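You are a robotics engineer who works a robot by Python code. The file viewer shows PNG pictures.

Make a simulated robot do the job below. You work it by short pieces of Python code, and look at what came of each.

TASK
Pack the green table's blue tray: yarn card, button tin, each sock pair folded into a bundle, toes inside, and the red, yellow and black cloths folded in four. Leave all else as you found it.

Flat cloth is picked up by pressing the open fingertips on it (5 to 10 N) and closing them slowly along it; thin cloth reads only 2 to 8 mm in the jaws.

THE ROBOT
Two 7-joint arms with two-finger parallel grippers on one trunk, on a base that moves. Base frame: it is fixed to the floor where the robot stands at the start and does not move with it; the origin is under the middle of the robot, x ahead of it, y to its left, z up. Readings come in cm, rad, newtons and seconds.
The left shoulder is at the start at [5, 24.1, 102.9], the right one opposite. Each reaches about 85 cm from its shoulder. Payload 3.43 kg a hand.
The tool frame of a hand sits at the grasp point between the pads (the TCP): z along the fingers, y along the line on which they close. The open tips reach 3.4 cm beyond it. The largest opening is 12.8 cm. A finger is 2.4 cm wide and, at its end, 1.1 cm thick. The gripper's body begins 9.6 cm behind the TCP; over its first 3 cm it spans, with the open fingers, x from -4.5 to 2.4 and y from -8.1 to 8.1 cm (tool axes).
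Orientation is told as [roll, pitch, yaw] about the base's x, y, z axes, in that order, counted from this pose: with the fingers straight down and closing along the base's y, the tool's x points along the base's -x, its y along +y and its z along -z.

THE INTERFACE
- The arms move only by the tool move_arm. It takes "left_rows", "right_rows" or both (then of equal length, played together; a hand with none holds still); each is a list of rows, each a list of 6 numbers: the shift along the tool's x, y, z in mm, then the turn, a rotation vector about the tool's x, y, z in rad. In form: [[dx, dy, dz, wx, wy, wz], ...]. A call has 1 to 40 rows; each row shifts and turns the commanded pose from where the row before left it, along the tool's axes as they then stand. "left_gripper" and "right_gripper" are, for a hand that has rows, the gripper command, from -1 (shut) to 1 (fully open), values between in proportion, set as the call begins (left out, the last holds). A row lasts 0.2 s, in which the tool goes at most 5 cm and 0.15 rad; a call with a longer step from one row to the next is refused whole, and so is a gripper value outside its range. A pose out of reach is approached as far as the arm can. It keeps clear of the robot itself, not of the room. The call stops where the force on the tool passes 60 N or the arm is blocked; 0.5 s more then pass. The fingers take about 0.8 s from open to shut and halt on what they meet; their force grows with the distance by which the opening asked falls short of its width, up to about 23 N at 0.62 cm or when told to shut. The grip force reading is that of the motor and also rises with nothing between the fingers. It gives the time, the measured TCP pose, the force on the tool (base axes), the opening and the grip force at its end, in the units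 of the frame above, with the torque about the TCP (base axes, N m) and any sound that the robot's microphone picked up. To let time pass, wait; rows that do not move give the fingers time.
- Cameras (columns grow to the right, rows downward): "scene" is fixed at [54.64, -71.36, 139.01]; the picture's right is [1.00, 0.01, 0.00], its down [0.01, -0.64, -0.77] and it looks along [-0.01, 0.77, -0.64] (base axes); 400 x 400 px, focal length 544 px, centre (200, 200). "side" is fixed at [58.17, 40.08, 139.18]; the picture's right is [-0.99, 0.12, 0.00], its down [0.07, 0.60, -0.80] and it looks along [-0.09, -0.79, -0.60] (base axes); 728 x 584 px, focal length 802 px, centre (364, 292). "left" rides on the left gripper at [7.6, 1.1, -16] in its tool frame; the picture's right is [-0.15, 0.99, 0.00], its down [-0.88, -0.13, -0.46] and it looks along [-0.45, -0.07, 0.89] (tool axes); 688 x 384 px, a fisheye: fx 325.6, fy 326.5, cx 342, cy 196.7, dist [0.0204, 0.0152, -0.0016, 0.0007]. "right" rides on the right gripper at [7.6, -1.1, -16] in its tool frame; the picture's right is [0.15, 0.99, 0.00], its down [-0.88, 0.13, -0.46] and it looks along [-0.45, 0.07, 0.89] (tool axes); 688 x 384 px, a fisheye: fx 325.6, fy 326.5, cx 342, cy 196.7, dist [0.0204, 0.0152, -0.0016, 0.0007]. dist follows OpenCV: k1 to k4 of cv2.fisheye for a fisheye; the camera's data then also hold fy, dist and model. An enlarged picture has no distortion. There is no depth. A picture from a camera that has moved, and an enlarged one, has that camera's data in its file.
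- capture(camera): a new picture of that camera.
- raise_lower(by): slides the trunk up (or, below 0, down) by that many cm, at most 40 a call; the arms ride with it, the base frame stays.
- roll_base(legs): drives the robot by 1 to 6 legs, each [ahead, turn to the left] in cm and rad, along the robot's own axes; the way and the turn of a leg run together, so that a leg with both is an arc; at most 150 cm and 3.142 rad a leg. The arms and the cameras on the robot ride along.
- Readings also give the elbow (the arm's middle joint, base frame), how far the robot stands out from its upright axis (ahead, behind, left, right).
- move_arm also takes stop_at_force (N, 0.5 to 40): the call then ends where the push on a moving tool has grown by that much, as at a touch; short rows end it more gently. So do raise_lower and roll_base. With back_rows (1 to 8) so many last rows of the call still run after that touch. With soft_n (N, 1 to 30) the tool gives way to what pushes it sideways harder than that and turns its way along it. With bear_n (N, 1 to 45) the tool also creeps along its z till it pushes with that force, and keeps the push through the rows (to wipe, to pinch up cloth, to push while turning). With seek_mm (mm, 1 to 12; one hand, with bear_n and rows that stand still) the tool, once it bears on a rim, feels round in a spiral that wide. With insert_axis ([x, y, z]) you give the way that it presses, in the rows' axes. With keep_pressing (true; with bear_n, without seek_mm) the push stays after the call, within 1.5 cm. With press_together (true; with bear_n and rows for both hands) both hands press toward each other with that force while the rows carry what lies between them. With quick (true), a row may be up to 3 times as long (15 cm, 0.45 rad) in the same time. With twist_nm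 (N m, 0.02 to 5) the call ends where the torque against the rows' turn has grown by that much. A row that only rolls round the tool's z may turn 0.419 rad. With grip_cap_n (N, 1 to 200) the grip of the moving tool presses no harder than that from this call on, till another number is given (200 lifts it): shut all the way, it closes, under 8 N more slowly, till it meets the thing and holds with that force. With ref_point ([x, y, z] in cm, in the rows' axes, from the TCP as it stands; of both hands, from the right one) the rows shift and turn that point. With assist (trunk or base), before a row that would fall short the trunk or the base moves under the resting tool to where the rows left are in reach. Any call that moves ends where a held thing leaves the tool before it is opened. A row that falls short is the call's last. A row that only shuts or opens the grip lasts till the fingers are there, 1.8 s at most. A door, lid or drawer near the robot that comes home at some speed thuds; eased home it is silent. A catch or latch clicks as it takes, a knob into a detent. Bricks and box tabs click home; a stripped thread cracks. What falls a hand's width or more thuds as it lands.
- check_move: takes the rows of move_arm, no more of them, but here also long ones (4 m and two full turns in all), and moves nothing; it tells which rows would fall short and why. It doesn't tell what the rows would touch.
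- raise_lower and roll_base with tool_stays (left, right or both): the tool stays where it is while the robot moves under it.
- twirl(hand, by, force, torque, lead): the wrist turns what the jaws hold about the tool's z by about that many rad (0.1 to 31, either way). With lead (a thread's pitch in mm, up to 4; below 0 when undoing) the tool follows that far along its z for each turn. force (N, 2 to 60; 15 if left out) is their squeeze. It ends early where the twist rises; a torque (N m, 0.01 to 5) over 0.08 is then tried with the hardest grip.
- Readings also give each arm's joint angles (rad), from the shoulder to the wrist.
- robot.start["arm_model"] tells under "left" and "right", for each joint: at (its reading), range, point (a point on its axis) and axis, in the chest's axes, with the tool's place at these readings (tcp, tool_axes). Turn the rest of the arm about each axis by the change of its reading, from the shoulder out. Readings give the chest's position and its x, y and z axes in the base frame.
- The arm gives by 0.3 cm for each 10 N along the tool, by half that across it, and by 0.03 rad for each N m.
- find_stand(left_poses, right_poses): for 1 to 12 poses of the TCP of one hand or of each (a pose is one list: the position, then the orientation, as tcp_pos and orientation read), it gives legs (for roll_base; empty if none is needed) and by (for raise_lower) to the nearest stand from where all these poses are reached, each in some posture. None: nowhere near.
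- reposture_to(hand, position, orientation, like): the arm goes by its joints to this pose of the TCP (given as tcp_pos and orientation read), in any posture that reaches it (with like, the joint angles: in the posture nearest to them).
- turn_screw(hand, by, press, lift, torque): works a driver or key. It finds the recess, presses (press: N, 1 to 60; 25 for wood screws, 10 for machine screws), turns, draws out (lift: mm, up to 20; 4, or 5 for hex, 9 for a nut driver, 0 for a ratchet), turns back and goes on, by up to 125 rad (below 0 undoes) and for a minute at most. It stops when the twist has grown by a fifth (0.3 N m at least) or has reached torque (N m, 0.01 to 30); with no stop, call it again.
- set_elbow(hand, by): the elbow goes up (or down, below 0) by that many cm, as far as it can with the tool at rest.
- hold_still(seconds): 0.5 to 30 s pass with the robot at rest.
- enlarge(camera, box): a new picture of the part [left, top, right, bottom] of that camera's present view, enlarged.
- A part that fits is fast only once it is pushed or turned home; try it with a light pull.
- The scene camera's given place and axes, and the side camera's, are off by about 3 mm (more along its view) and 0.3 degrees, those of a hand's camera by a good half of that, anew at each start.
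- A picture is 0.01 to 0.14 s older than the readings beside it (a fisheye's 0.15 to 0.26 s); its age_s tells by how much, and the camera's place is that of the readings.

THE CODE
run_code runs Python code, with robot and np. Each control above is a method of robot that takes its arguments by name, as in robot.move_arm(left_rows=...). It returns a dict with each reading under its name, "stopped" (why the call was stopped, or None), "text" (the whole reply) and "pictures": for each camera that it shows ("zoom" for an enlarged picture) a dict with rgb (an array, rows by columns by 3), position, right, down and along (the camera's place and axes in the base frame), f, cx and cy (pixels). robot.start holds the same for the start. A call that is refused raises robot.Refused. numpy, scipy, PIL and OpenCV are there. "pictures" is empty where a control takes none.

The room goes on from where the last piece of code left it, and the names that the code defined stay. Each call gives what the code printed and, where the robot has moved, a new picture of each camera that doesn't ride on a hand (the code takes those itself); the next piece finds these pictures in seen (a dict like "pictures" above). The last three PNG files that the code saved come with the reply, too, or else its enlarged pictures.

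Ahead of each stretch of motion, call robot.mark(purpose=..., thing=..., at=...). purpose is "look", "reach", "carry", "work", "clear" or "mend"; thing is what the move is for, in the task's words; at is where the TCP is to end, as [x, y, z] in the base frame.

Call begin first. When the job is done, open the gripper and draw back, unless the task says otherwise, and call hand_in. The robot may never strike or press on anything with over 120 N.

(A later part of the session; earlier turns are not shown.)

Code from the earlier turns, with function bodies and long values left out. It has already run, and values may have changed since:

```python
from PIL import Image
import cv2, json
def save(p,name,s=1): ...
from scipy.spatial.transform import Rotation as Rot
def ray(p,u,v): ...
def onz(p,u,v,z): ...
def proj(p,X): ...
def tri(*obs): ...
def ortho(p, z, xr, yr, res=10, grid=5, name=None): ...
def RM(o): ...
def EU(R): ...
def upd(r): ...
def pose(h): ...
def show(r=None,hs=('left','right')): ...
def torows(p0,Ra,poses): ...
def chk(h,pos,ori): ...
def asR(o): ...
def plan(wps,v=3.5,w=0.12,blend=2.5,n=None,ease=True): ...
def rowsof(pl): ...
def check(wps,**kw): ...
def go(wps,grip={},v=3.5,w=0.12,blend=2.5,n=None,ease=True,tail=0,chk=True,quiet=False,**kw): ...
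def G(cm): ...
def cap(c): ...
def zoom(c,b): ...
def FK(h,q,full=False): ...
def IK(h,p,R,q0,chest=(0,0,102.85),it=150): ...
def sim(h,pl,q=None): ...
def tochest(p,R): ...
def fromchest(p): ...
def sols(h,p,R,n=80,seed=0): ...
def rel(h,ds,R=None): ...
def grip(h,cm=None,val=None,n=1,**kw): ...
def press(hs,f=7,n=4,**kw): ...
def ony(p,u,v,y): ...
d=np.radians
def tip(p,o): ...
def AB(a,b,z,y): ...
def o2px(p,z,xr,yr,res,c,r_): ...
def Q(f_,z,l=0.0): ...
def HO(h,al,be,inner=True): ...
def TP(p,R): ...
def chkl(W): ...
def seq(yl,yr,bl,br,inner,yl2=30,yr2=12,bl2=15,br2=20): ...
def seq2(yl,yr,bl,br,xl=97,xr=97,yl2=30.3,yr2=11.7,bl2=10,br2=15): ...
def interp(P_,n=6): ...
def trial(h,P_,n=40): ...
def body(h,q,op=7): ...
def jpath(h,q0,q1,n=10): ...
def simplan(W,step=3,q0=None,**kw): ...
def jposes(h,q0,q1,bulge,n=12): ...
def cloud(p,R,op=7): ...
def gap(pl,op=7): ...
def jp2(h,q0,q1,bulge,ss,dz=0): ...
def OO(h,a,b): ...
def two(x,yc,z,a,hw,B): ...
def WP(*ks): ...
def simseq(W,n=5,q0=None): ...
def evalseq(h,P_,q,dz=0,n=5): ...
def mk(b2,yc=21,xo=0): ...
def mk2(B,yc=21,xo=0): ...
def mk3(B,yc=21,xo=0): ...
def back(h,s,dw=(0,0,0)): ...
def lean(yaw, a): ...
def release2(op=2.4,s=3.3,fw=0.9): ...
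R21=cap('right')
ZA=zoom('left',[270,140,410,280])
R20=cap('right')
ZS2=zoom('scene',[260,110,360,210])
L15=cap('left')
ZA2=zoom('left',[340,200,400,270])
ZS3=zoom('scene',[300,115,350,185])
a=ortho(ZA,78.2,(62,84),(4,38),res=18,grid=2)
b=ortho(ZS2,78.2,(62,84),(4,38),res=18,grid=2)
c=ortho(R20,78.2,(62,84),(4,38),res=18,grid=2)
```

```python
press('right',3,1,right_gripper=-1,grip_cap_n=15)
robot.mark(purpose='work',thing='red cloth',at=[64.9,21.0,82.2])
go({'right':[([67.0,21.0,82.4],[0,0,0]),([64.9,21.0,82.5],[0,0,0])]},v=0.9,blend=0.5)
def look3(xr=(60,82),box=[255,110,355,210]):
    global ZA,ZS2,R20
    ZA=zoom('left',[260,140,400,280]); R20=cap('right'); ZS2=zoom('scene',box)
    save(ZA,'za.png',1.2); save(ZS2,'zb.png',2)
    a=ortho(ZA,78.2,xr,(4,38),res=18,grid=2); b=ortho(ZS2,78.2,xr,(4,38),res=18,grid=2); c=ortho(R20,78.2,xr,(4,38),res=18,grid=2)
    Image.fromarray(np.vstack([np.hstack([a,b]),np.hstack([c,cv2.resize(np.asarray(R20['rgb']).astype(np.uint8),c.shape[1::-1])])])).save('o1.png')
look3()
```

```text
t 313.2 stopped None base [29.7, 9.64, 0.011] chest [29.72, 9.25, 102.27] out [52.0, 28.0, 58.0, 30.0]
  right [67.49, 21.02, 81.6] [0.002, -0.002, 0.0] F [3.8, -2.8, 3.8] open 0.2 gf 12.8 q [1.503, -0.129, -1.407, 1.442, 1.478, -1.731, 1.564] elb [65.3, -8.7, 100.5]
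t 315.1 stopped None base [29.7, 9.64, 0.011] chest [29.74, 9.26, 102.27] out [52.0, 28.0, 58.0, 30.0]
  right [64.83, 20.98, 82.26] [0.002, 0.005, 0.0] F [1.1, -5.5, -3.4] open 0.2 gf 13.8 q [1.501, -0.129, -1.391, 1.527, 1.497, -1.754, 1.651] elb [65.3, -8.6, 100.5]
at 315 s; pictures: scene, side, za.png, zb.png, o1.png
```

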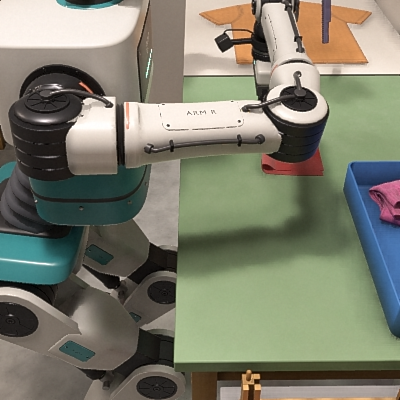

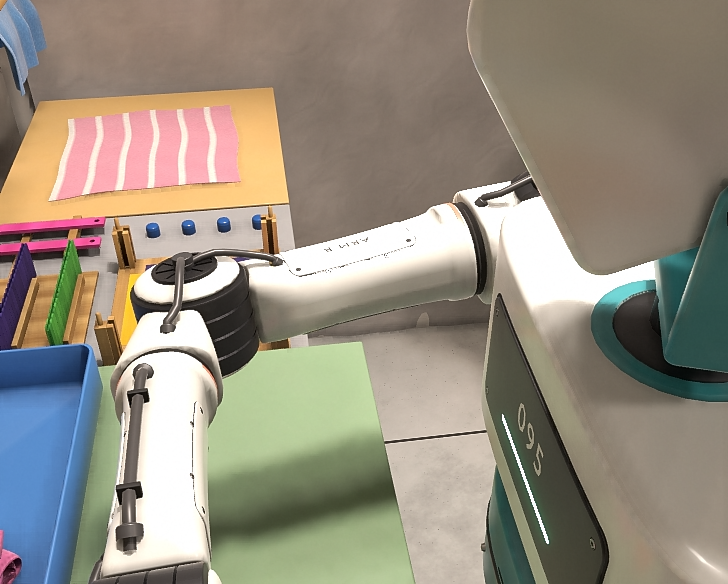

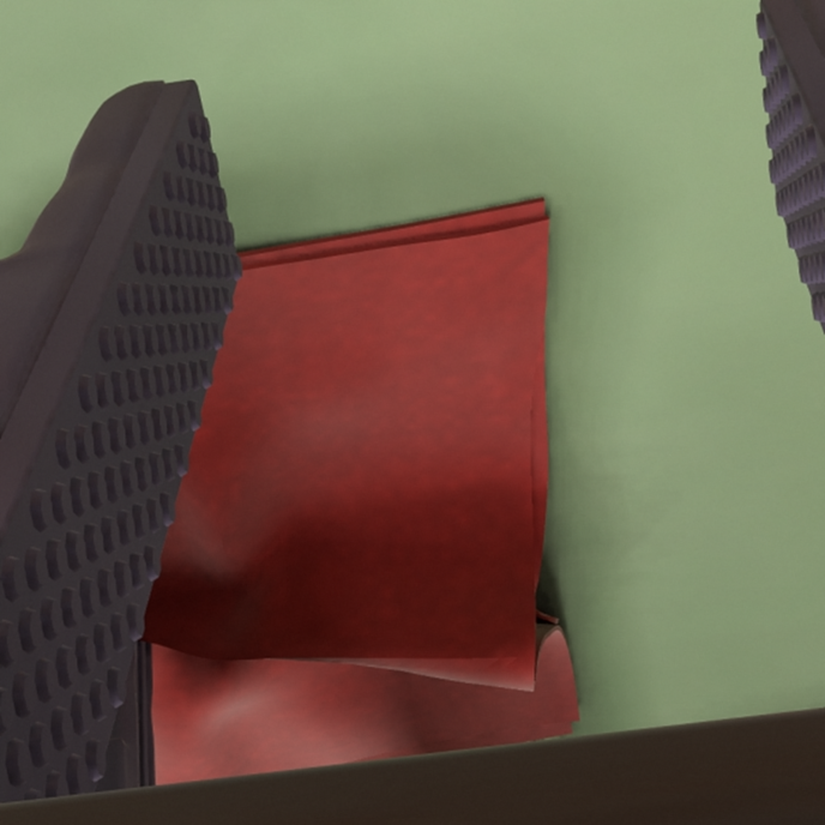

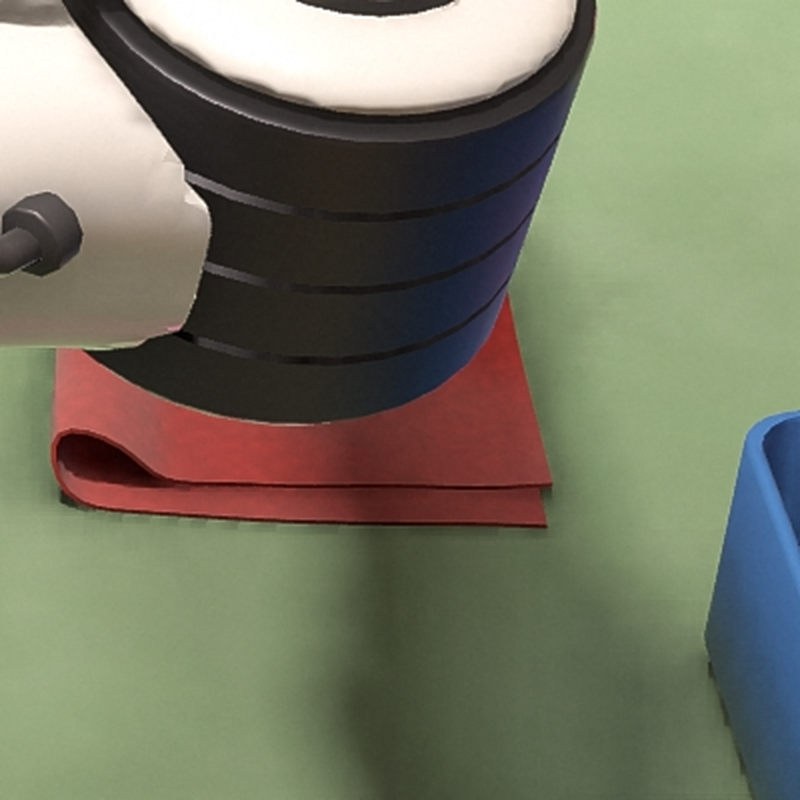

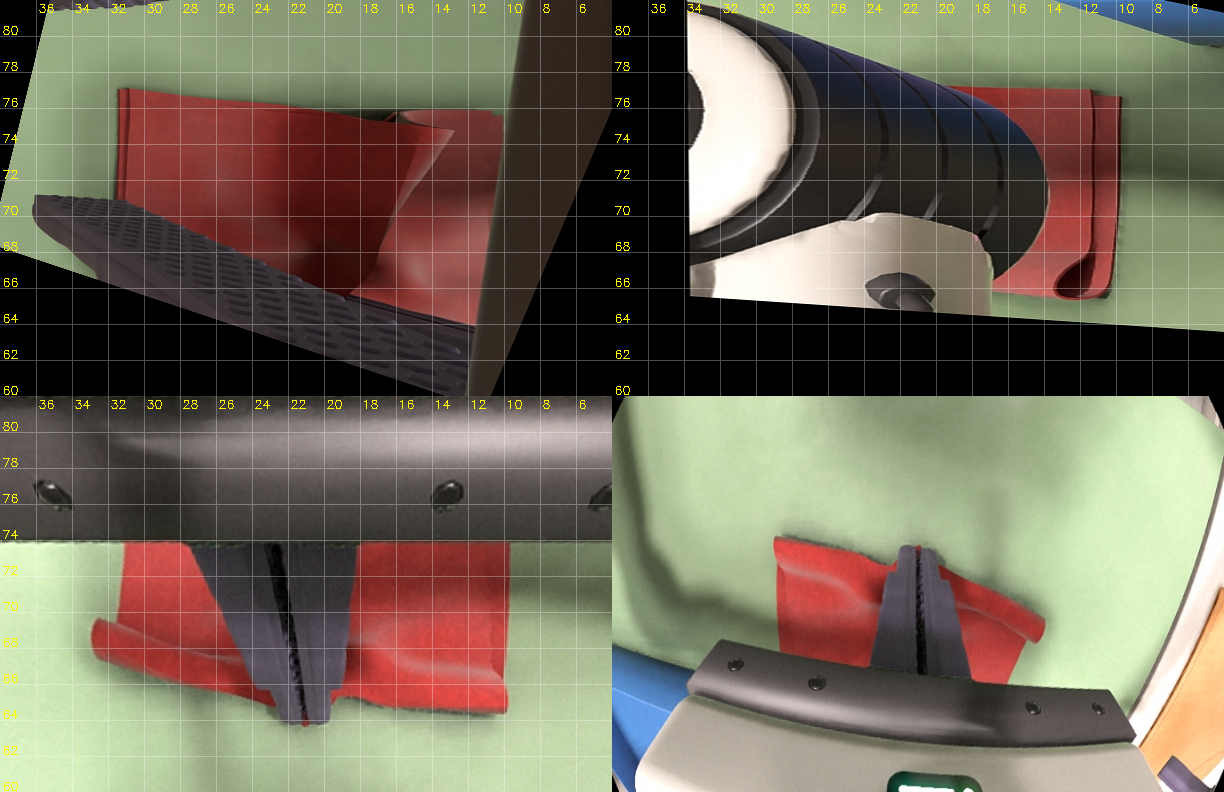

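```python
robot.mark(purpose='reach',thing='red cloth',at=[70.0,20.5,84.2])
a=dict(right_rows=[[0.]*6]+rel('right',[[0,0,0.3],[0,0,0.8],[0.2,0,1.1],[0.9,-0.1,0.7],[1.5,-0.15,0.1],[1.5,-0.15,-0.2],[0.8,-0.1,-0.4],[0.3,0,-0.2]]),right_gripper=G(6.0),grip_cap_n=200)
show(upd(robot.move_arm(**a)),['right'])
look3()
```

```text
t 317.9 stopped None base [29.7, 9.64, 0.011] chest [29.74, 9.26, 102.31] out [52.0, 28.0, 58.0, 30.0]
  right [69.96, 20.5, 84.45] [0.0, 0.005, 0.002] F [-1.4, -3.1, -3.1] open 6.02 gf 0.0 q [1.588, -0.124, -1.403, 1.347, 1.557, -1.737, 1.478] elb [65.4, -8.8, 103.2]
at 318 s; pictures: scene, side, za.png, zb.png, o1.png
```

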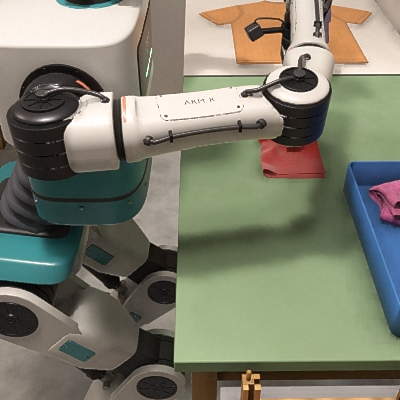

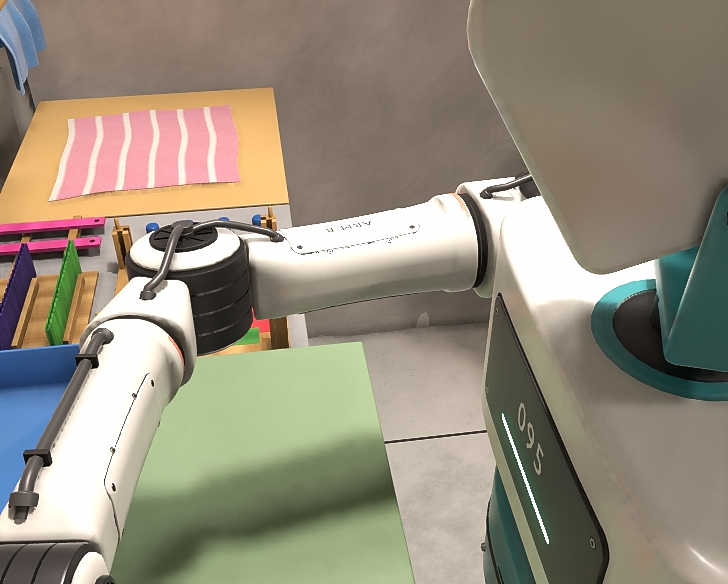

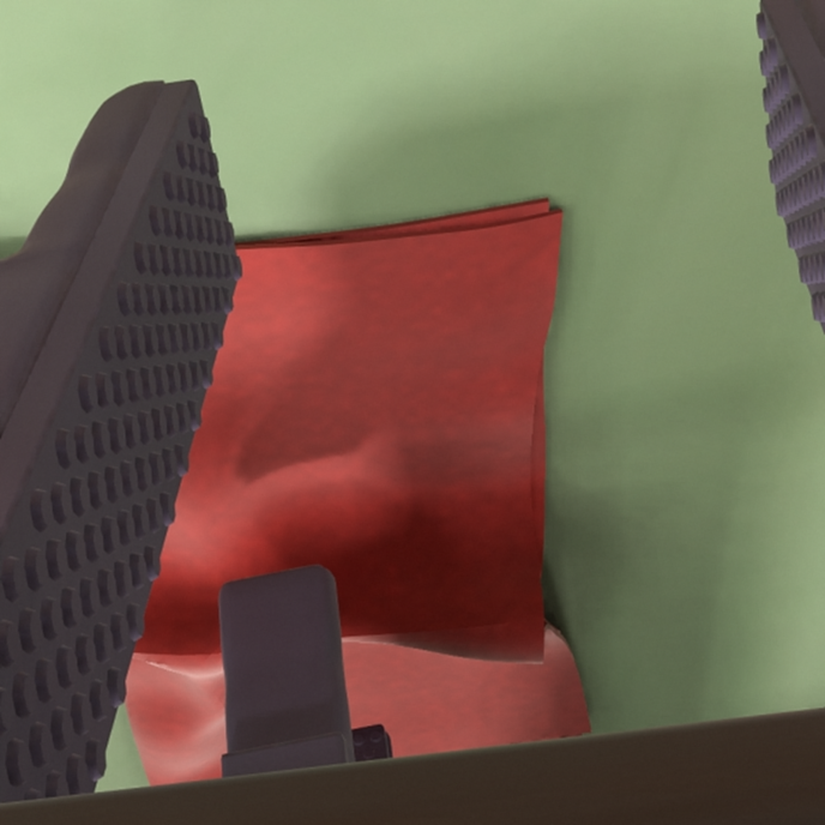

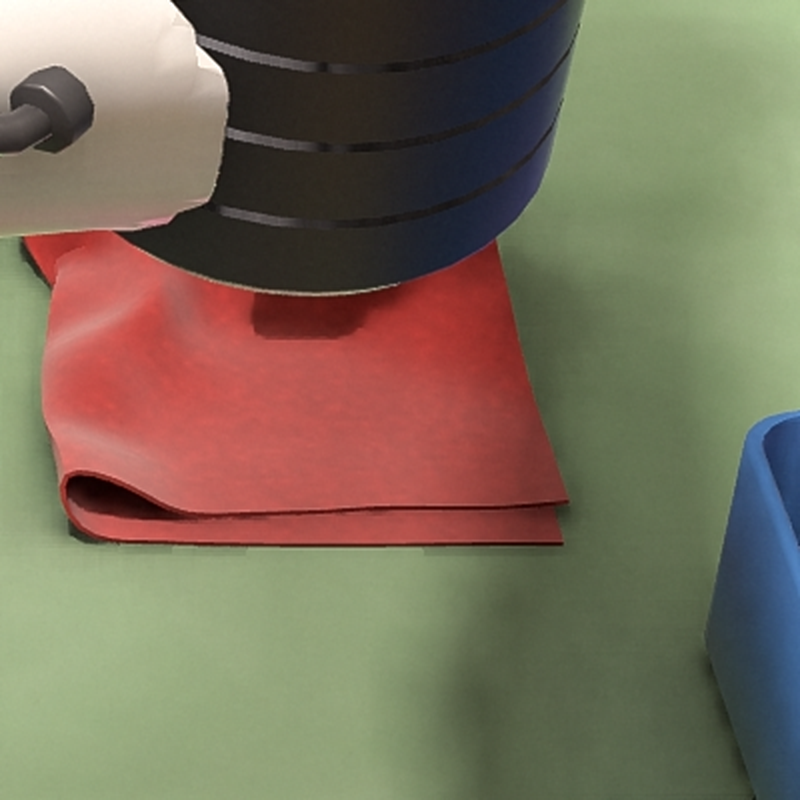

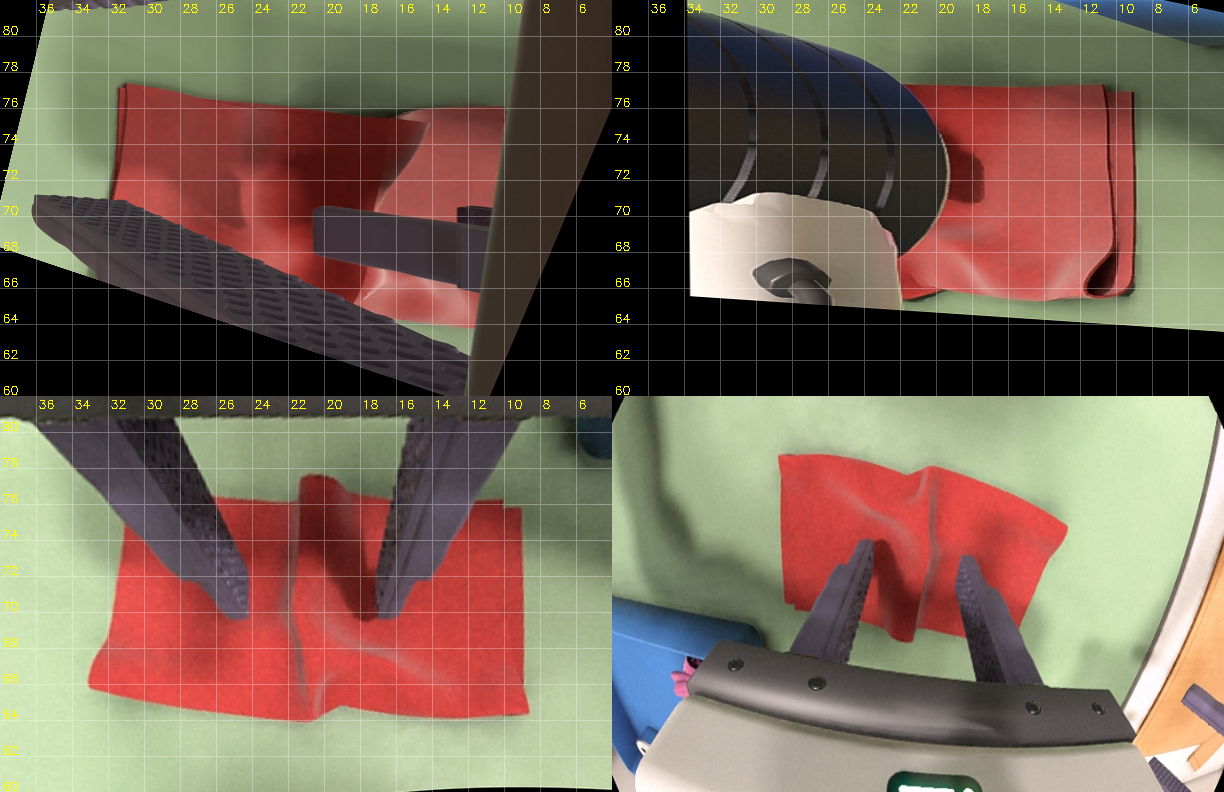

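```python
robot.mark(purpose='reach',thing='red cloth',at=[69.8,20.7,81.9])
go({'right':[([69.8,20.7,81.9],[0,0,0])]},v=1.0)
grip('right',val=-1,n=1,grip_cap_n=18)
look3()
```

```text
t 319.3 stopped None base [29.7, 9.64, 0.011] chest [29.74, 9.26, 102.31] out [52.0, 28.0, 58.0, 30.0]
  right [69.8, 20.76, 81.89] [0.0, -0.005, 0.002] F [1.0, -4.6, -1.2] open 6.02 gf 0.1 q [1.546, -0.126, -1.44, 1.365, 1.513, -1.698, 1.491] elb [65.4, -8.7, 101.8]
t 321.7 stopped None base [29.7, 9.64, 0.011] chest [29.73, 9.25, 102.32] out [52.0, 28.0, 58.0, 30.0]
  right [69.79, 20.75, 81.96] [0.0, -0.007, 0.0] F [1.5, -4.3, 0.7] open 0.31 gf 23.3 q [1.546, -0.126, -1.438, 1.367, 1.513, -1.698, 1.492] elb [65.4, -8.8, 101.8]
at 322 s; pictures: scene, side, za.png, zb.png, o1.png
```

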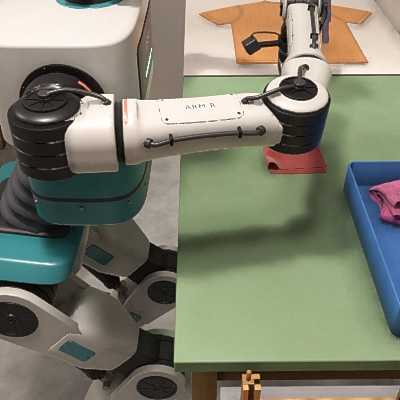

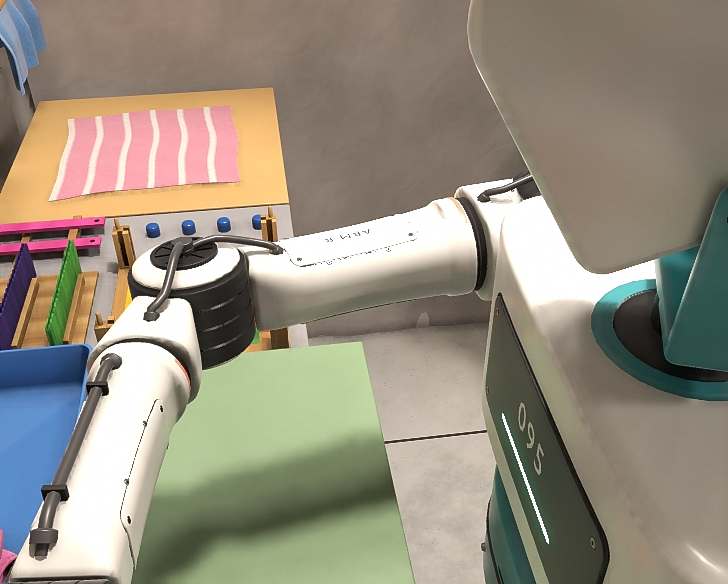

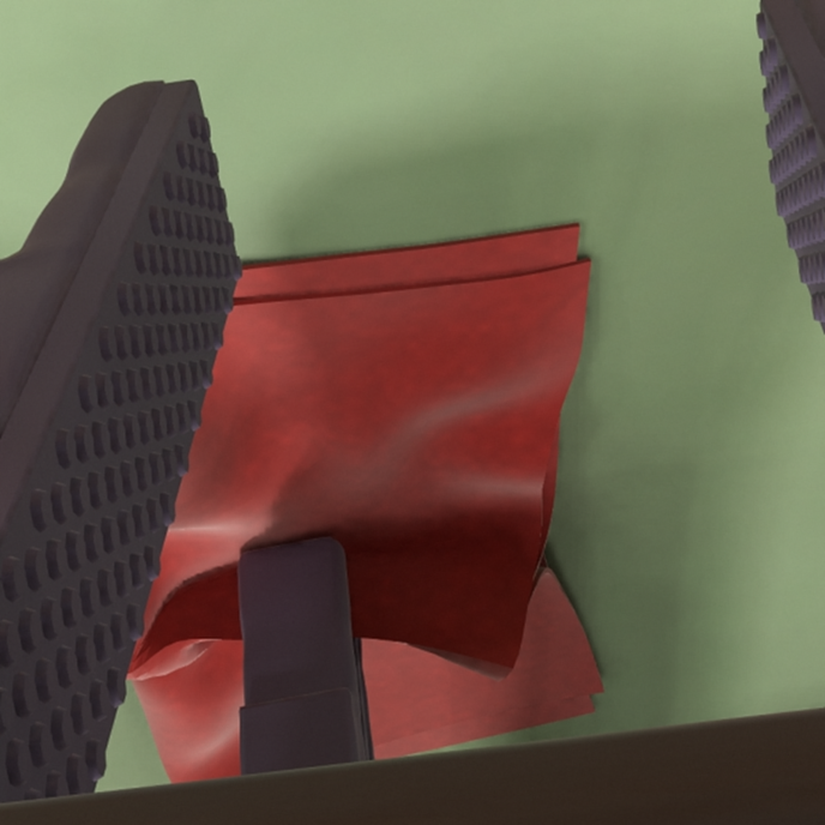

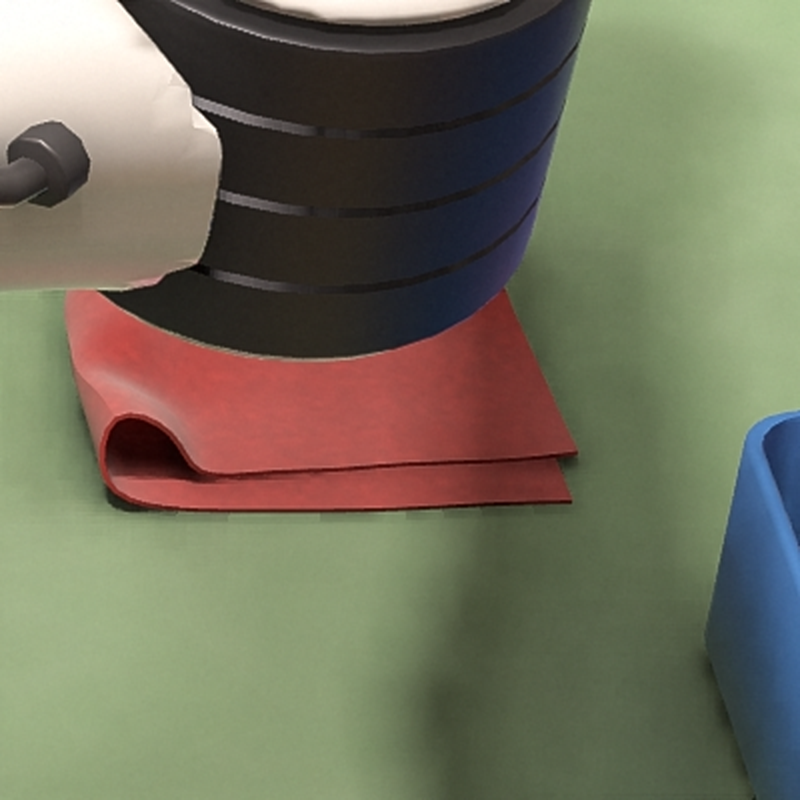

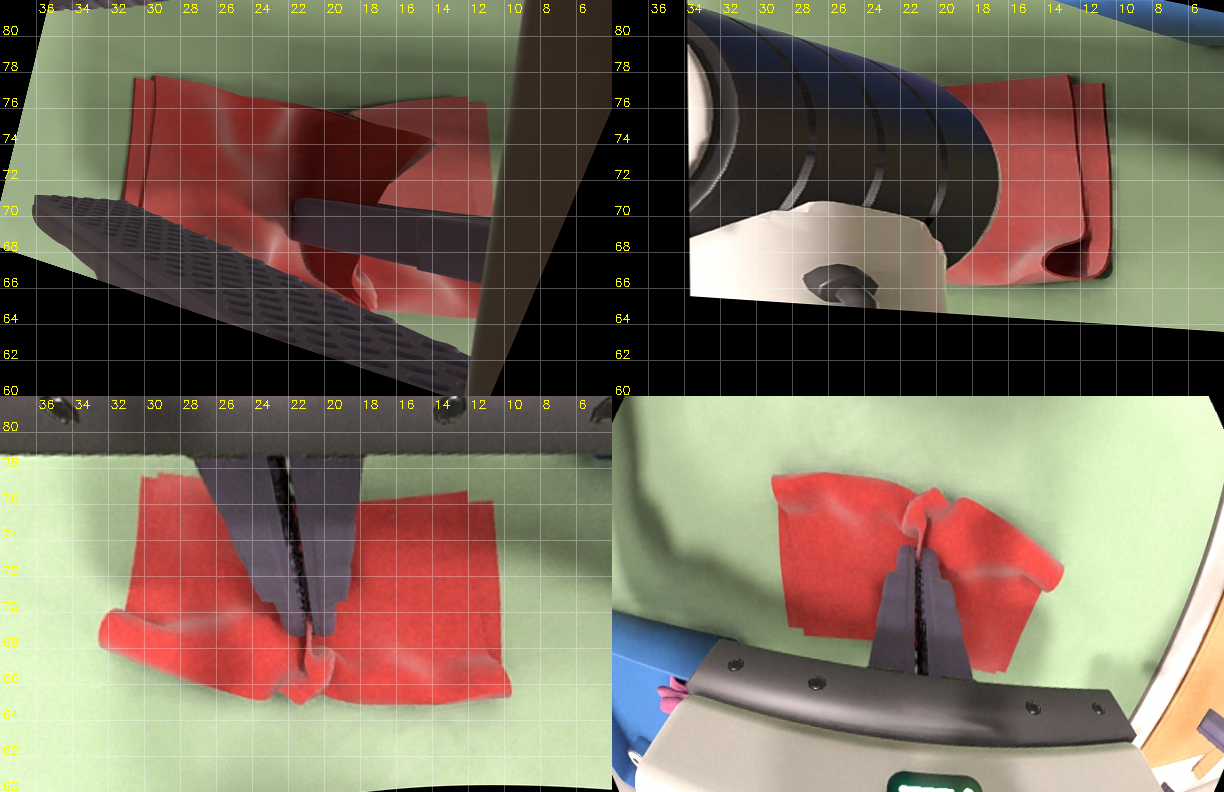

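```python
robot.mark(purpose='carry',thing='red cloth',at=[70.0,20.6,87.0])
go({'right':[([70.0,20.6,87.0],[0,0,0])]},v=1.5)
look3()
```

```text
t 323.3 stopped None base [29.7, 9.64, 0.011] chest [29.74, 9.27, 101.98] out [52.0, 28.0, 58.0, 30.0]
  right [70.07, 20.58, 86.92] [0.0, 0.005, 0.0] F [0.9, -3.7, -3.9] open 0.31 gf 22.9 q [1.649, -0.134, -1.382, 1.318, 1.606, -1.763, 1.47] elb [65.2, -8.5, 104.7]
at 323 s; pictures: scene, side, za.png, zb.png, o1.png
```

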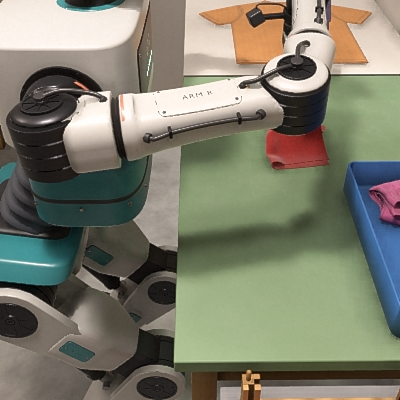

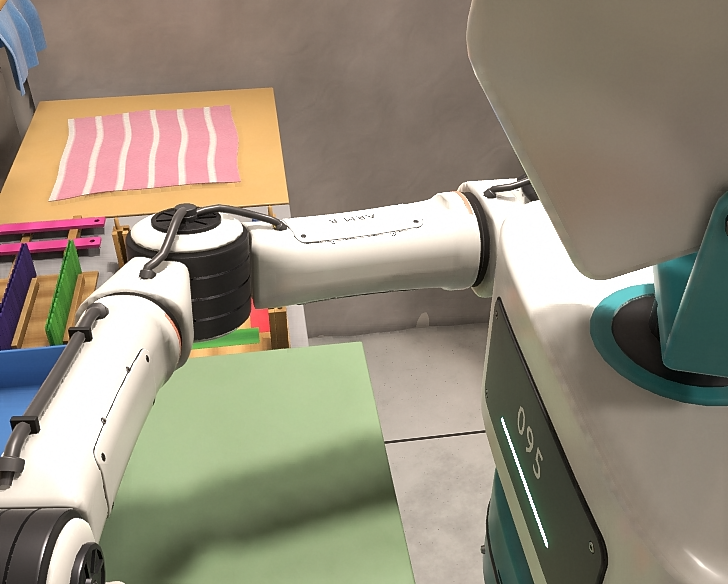

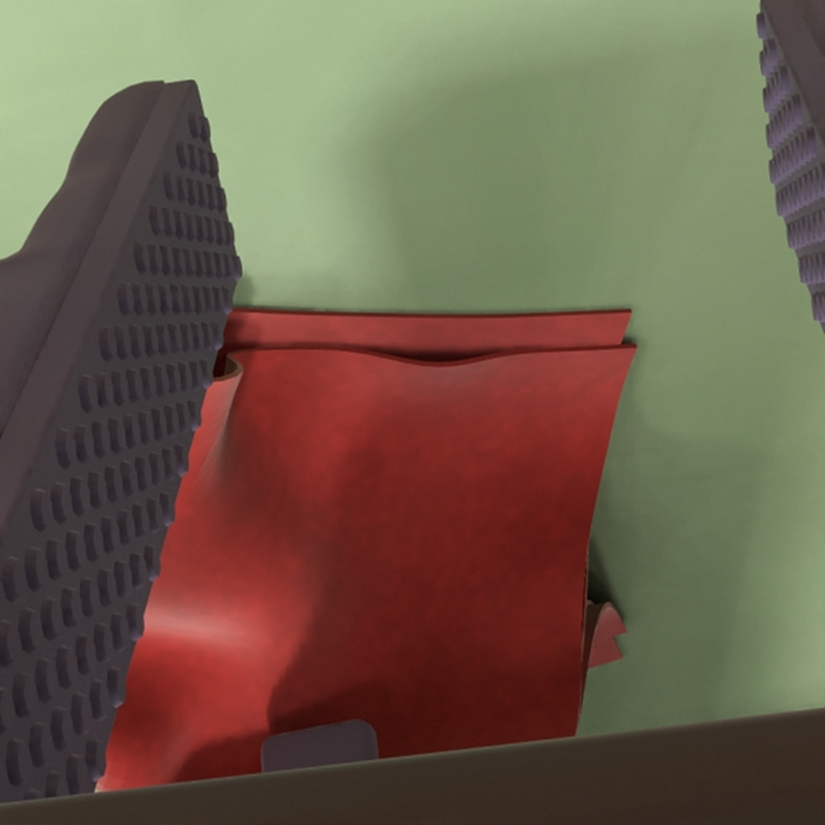

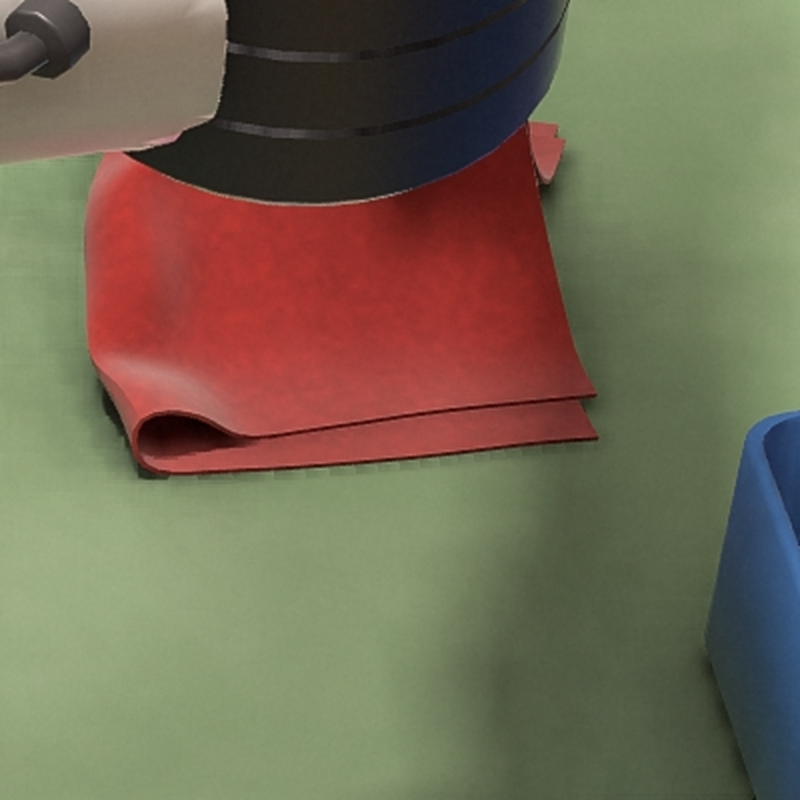

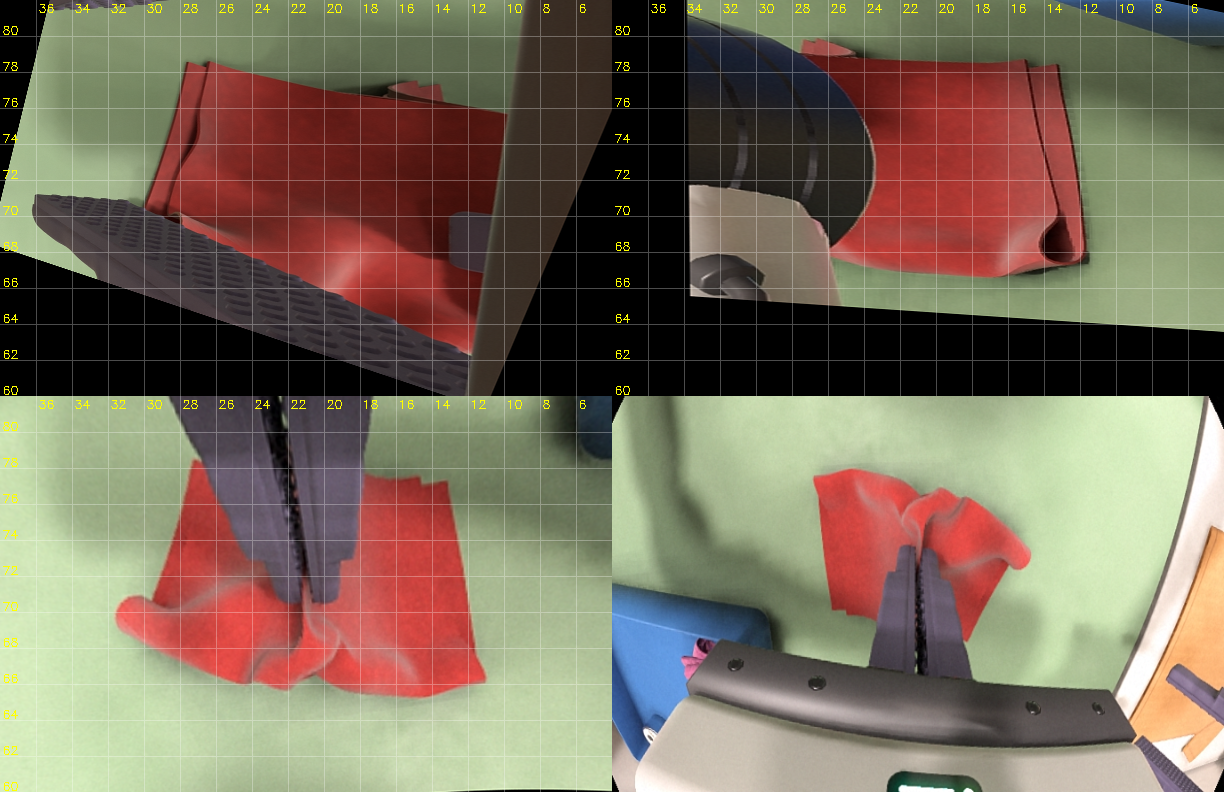

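```python
robot.mark(purpose='carry',thing='red cloth',at=[74.0,13.0,100.5])
go({'right':[([70.3,20.0,94.5],[0,0,0]),([74,13,100.5],[0,0,0])]},v=2.4,blend=2)
R20=cap('right'); L15=cap('left'); ZS2=zoom('scene',[250,40,370,190])
save(R20,'r.png',1.6); save(L15,'l.png',1.6); save(ZS2,'zb.png',2)
```

```text
t 325.6 stopped None base [29.7, 9.64, 0.011] chest [29.74, 9.26, 102.77] out [52.0, 28.0, 58.0, 30.0]
  right [74.0, 12.97, 100.55] [0.0, 0.003, 0.0] F [2.2, -2.5, -3.1] open 0.31 gf 23.4 q [2.0, 0.037, -1.466, 1.203, 1.943, -1.827, 1.244] elb [63.1, -13.7, 115.9]
at 326 s; pictures: scene, side, r.png, l.png, zb.png
```

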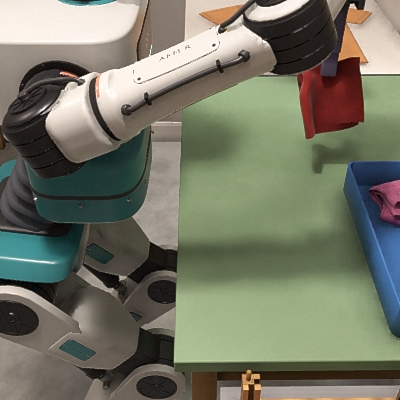

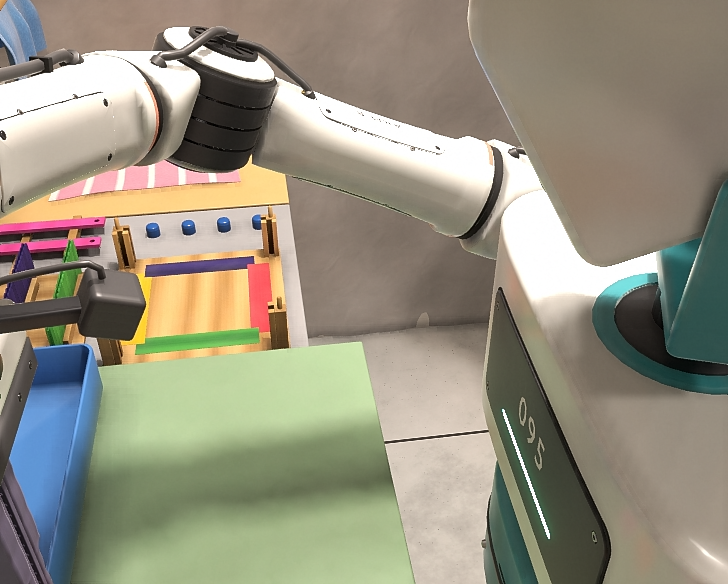

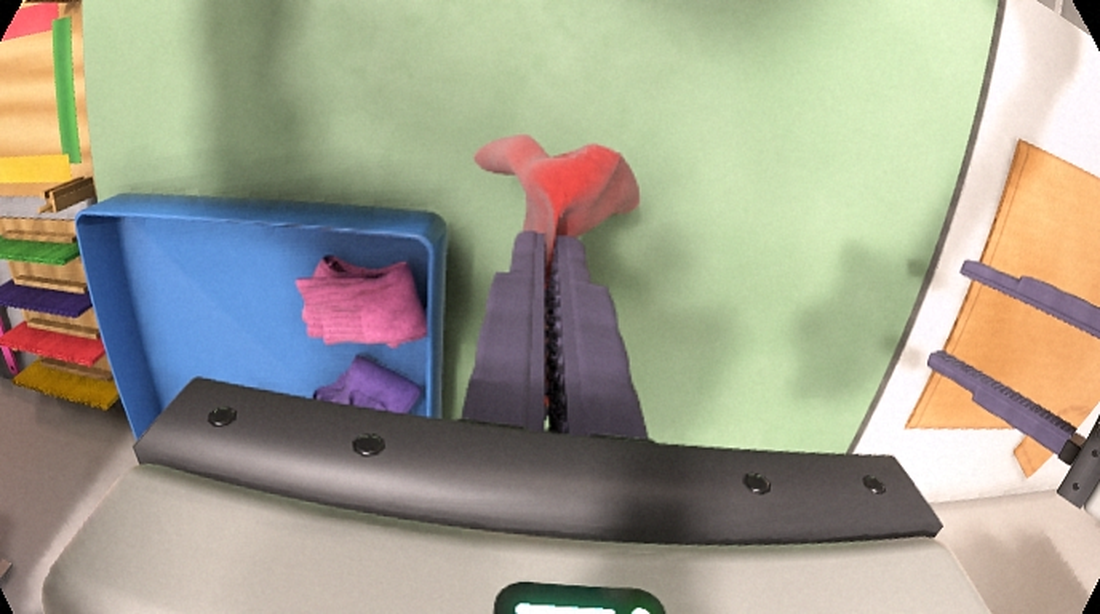

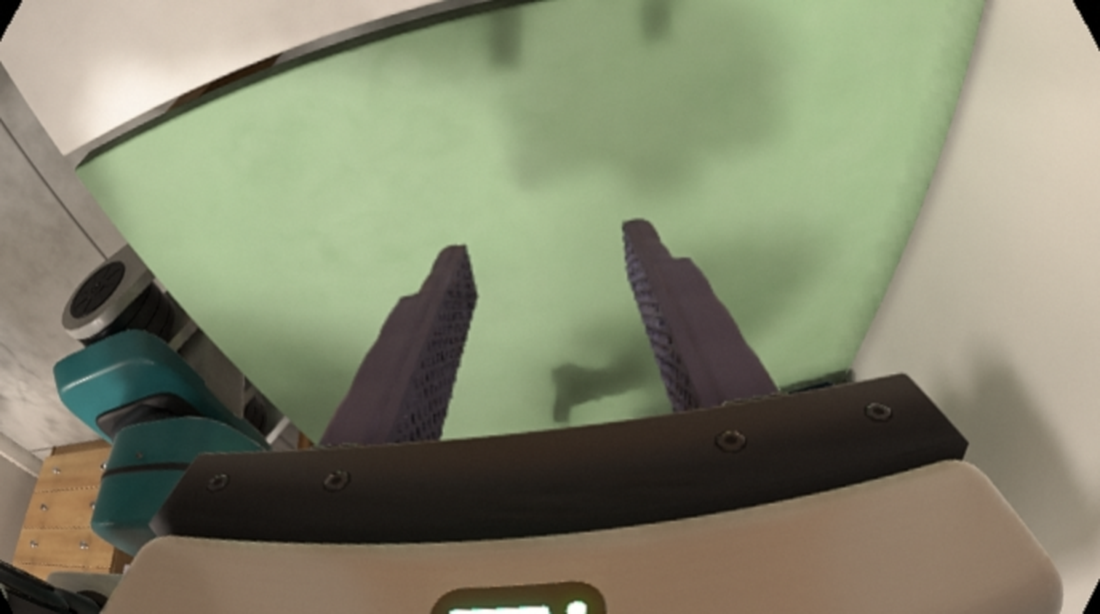

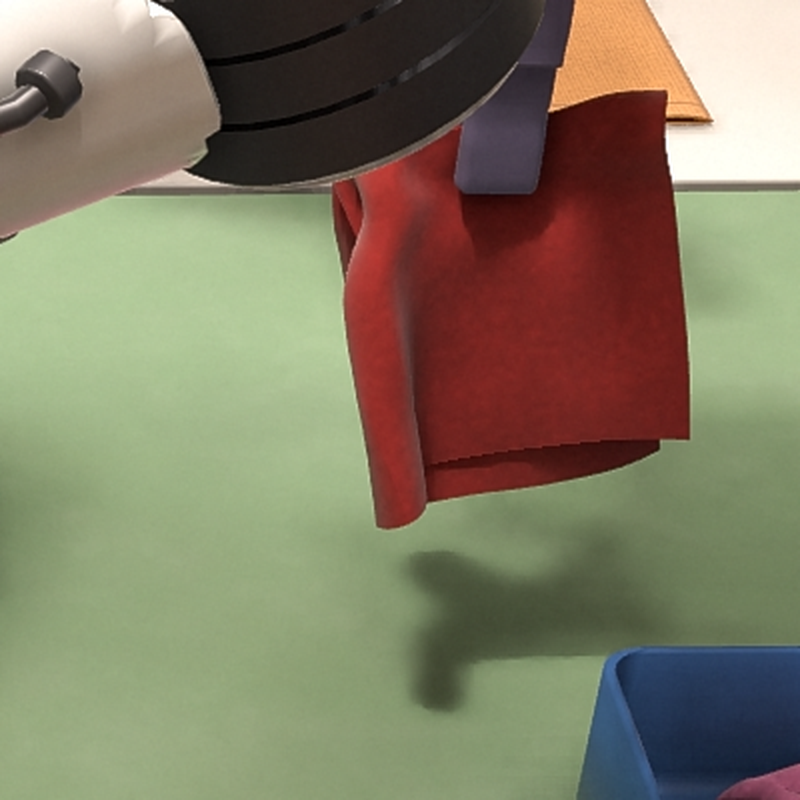

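```python
for u,v,y in [(400,528,9.7),(690,438,12.5),(660,450,13.3),(428,502,12.3),(428,465,12),(667,91,13),(500,193,12.3)]: print(ony(ZS2,u/2,v/2,y))
print(tri((ZS2,400/2,524/2),(R20,478/1.6,160/1.6)))
ZB2=zoom('right',[280,60,420,200]); save(ZB2,'za.png')
c=ortho(R20,78.4,(76,100),(-30,10),res=20,grid=2,name='o1.png')
```

```text
[73.12  9.7  86.32]
[82.95 12.5  88.12]
[82.3  13.3  87.16]
[74.53 12.3  85.68]
[74.26 12.   87.32]
[ 80.04  13.   100.21]
[75.25 12.3  97.1 ]
(array([72.53,  8.73, 87.05]), [0.36, 0.36])
at 326 s; pictures: za.png, o1.png
```

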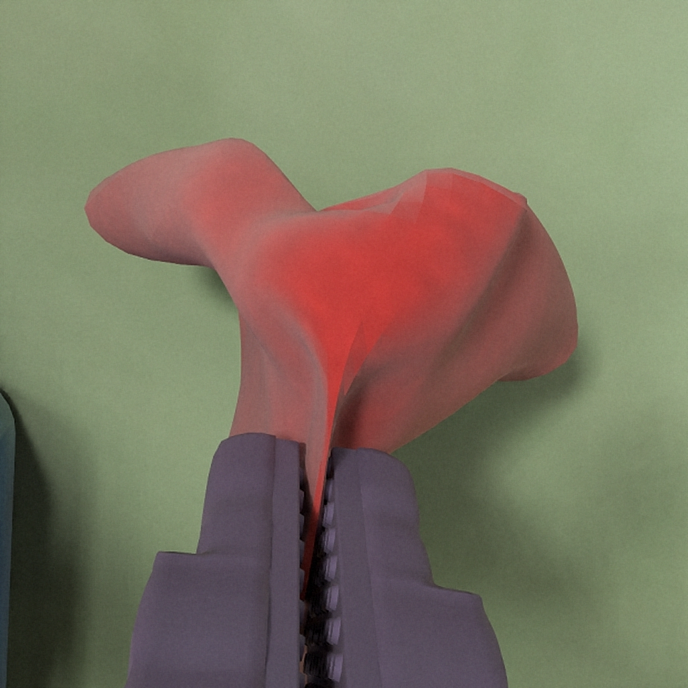

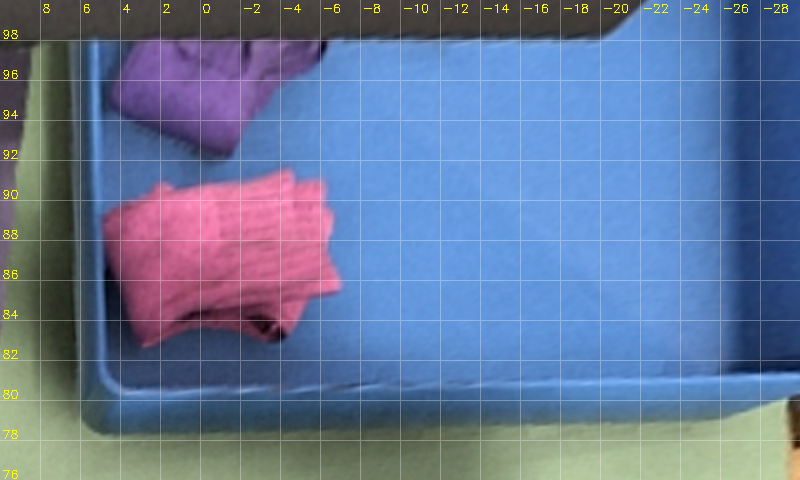

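```python
def LN(a,b,yaw=0): return Rot.from_euler('x',a,degrees=True).as_matrix()@Rot.from_euler('y',-b,degrees=True).as_matrix()@RM([0,0,d(yaw)])
print(LN(20,10)[:,2])
W6={'right':[TP([81,2,97.6],LN(3,5)),TP([85,-8.5,95],LN(12,9)),TP([85.7,-11,89.8],LN(18,10)),TP([88.8,-14.2,87.6],LN(22,11))]}
simseq({'right':W6['right']+[TP([89.3,-18,83.2],LN(26,10)),TP([89.3,-20,80.6],LN(29,6))]}); print(check(W6,v=2.4,w=0.08,blend=1.2))
robot.mark(purpose='carry',thing='red cloth',at=[float(x) for x in W6['right'][-1][0]])
go(W6,v=2.4,w=0.08,blend=1.2)
R20=cap('right'); ZB2=zoom('right',[250,50,470,270]); save(ZB2,'za.png',1.2); save(R20,'r.png',1.6)
```

```text
[ 0.17  0.34 -0.93]
right True tcp [ 80.7   1.8 101. ] q [ 1.97  0.33 -1.48  1.29  1.84 -1.79  1.02] marg 0.18 el [ 62. -23. 115.] wr [ 79.   1. 124.]
right True tcp [84.5 -9.2 98.3] q [ 1.87  0.67 -1.45  1.39  1.8  -1.66  0.8 ] marg 0.22 el [ 59. -32. 111.] wr [ 81. -14. 121.]
right True tcp [ 85.1 -12.   93. ] q [ 1.75  0.82 -1.44  1.47  1.79 -1.5   0.72] marg 0.35 el [ 57. -36. 107.] wr [ 81. -19. 115.]
right True tcp [ 88.1 -15.5  90.7] q [ 1.67  0.84 -1.43  1.33  1.82 -1.44  0.55] marg 0.50 el [ 57. -36. 105.] wr [ 84. -24. 112.]
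right True tcp [ 88.7 -19.5  86.2] q [ 1.57  0.9  -1.42  1.24  1.88 -1.39  0.37] marg 0.57 el [ 56. -38. 103.] wr [ 85. -30. 107.]
right True tcp [ 88.9 -21.6  83.6] q [ 1.51  0.86 -1.41  1.06  1.95 -1.45  0.21] marg 0.56 el [ 57. -37. 102.] wr [ 86. -33. 104.]
18 rows: every row is in reach
t 330.3 stopped None base [29.7, 9.64, 0.011] chest [29.74, 9.26, 102.71] out [61.0, 28.0, 58.0, 52.0]
  right [88.13, -15.42, 90.77] [0.386, -0.187, -0.07] F [0.1, -4.2, -4.8] open 0.31 gf 22.7 q [1.663, 0.841, -1.407, 1.339, 1.801, -1.449, 0.557] elb [57.1, -36.5, 105.1]
at 331 s; pictures: scene, side, za.png, r.png
```

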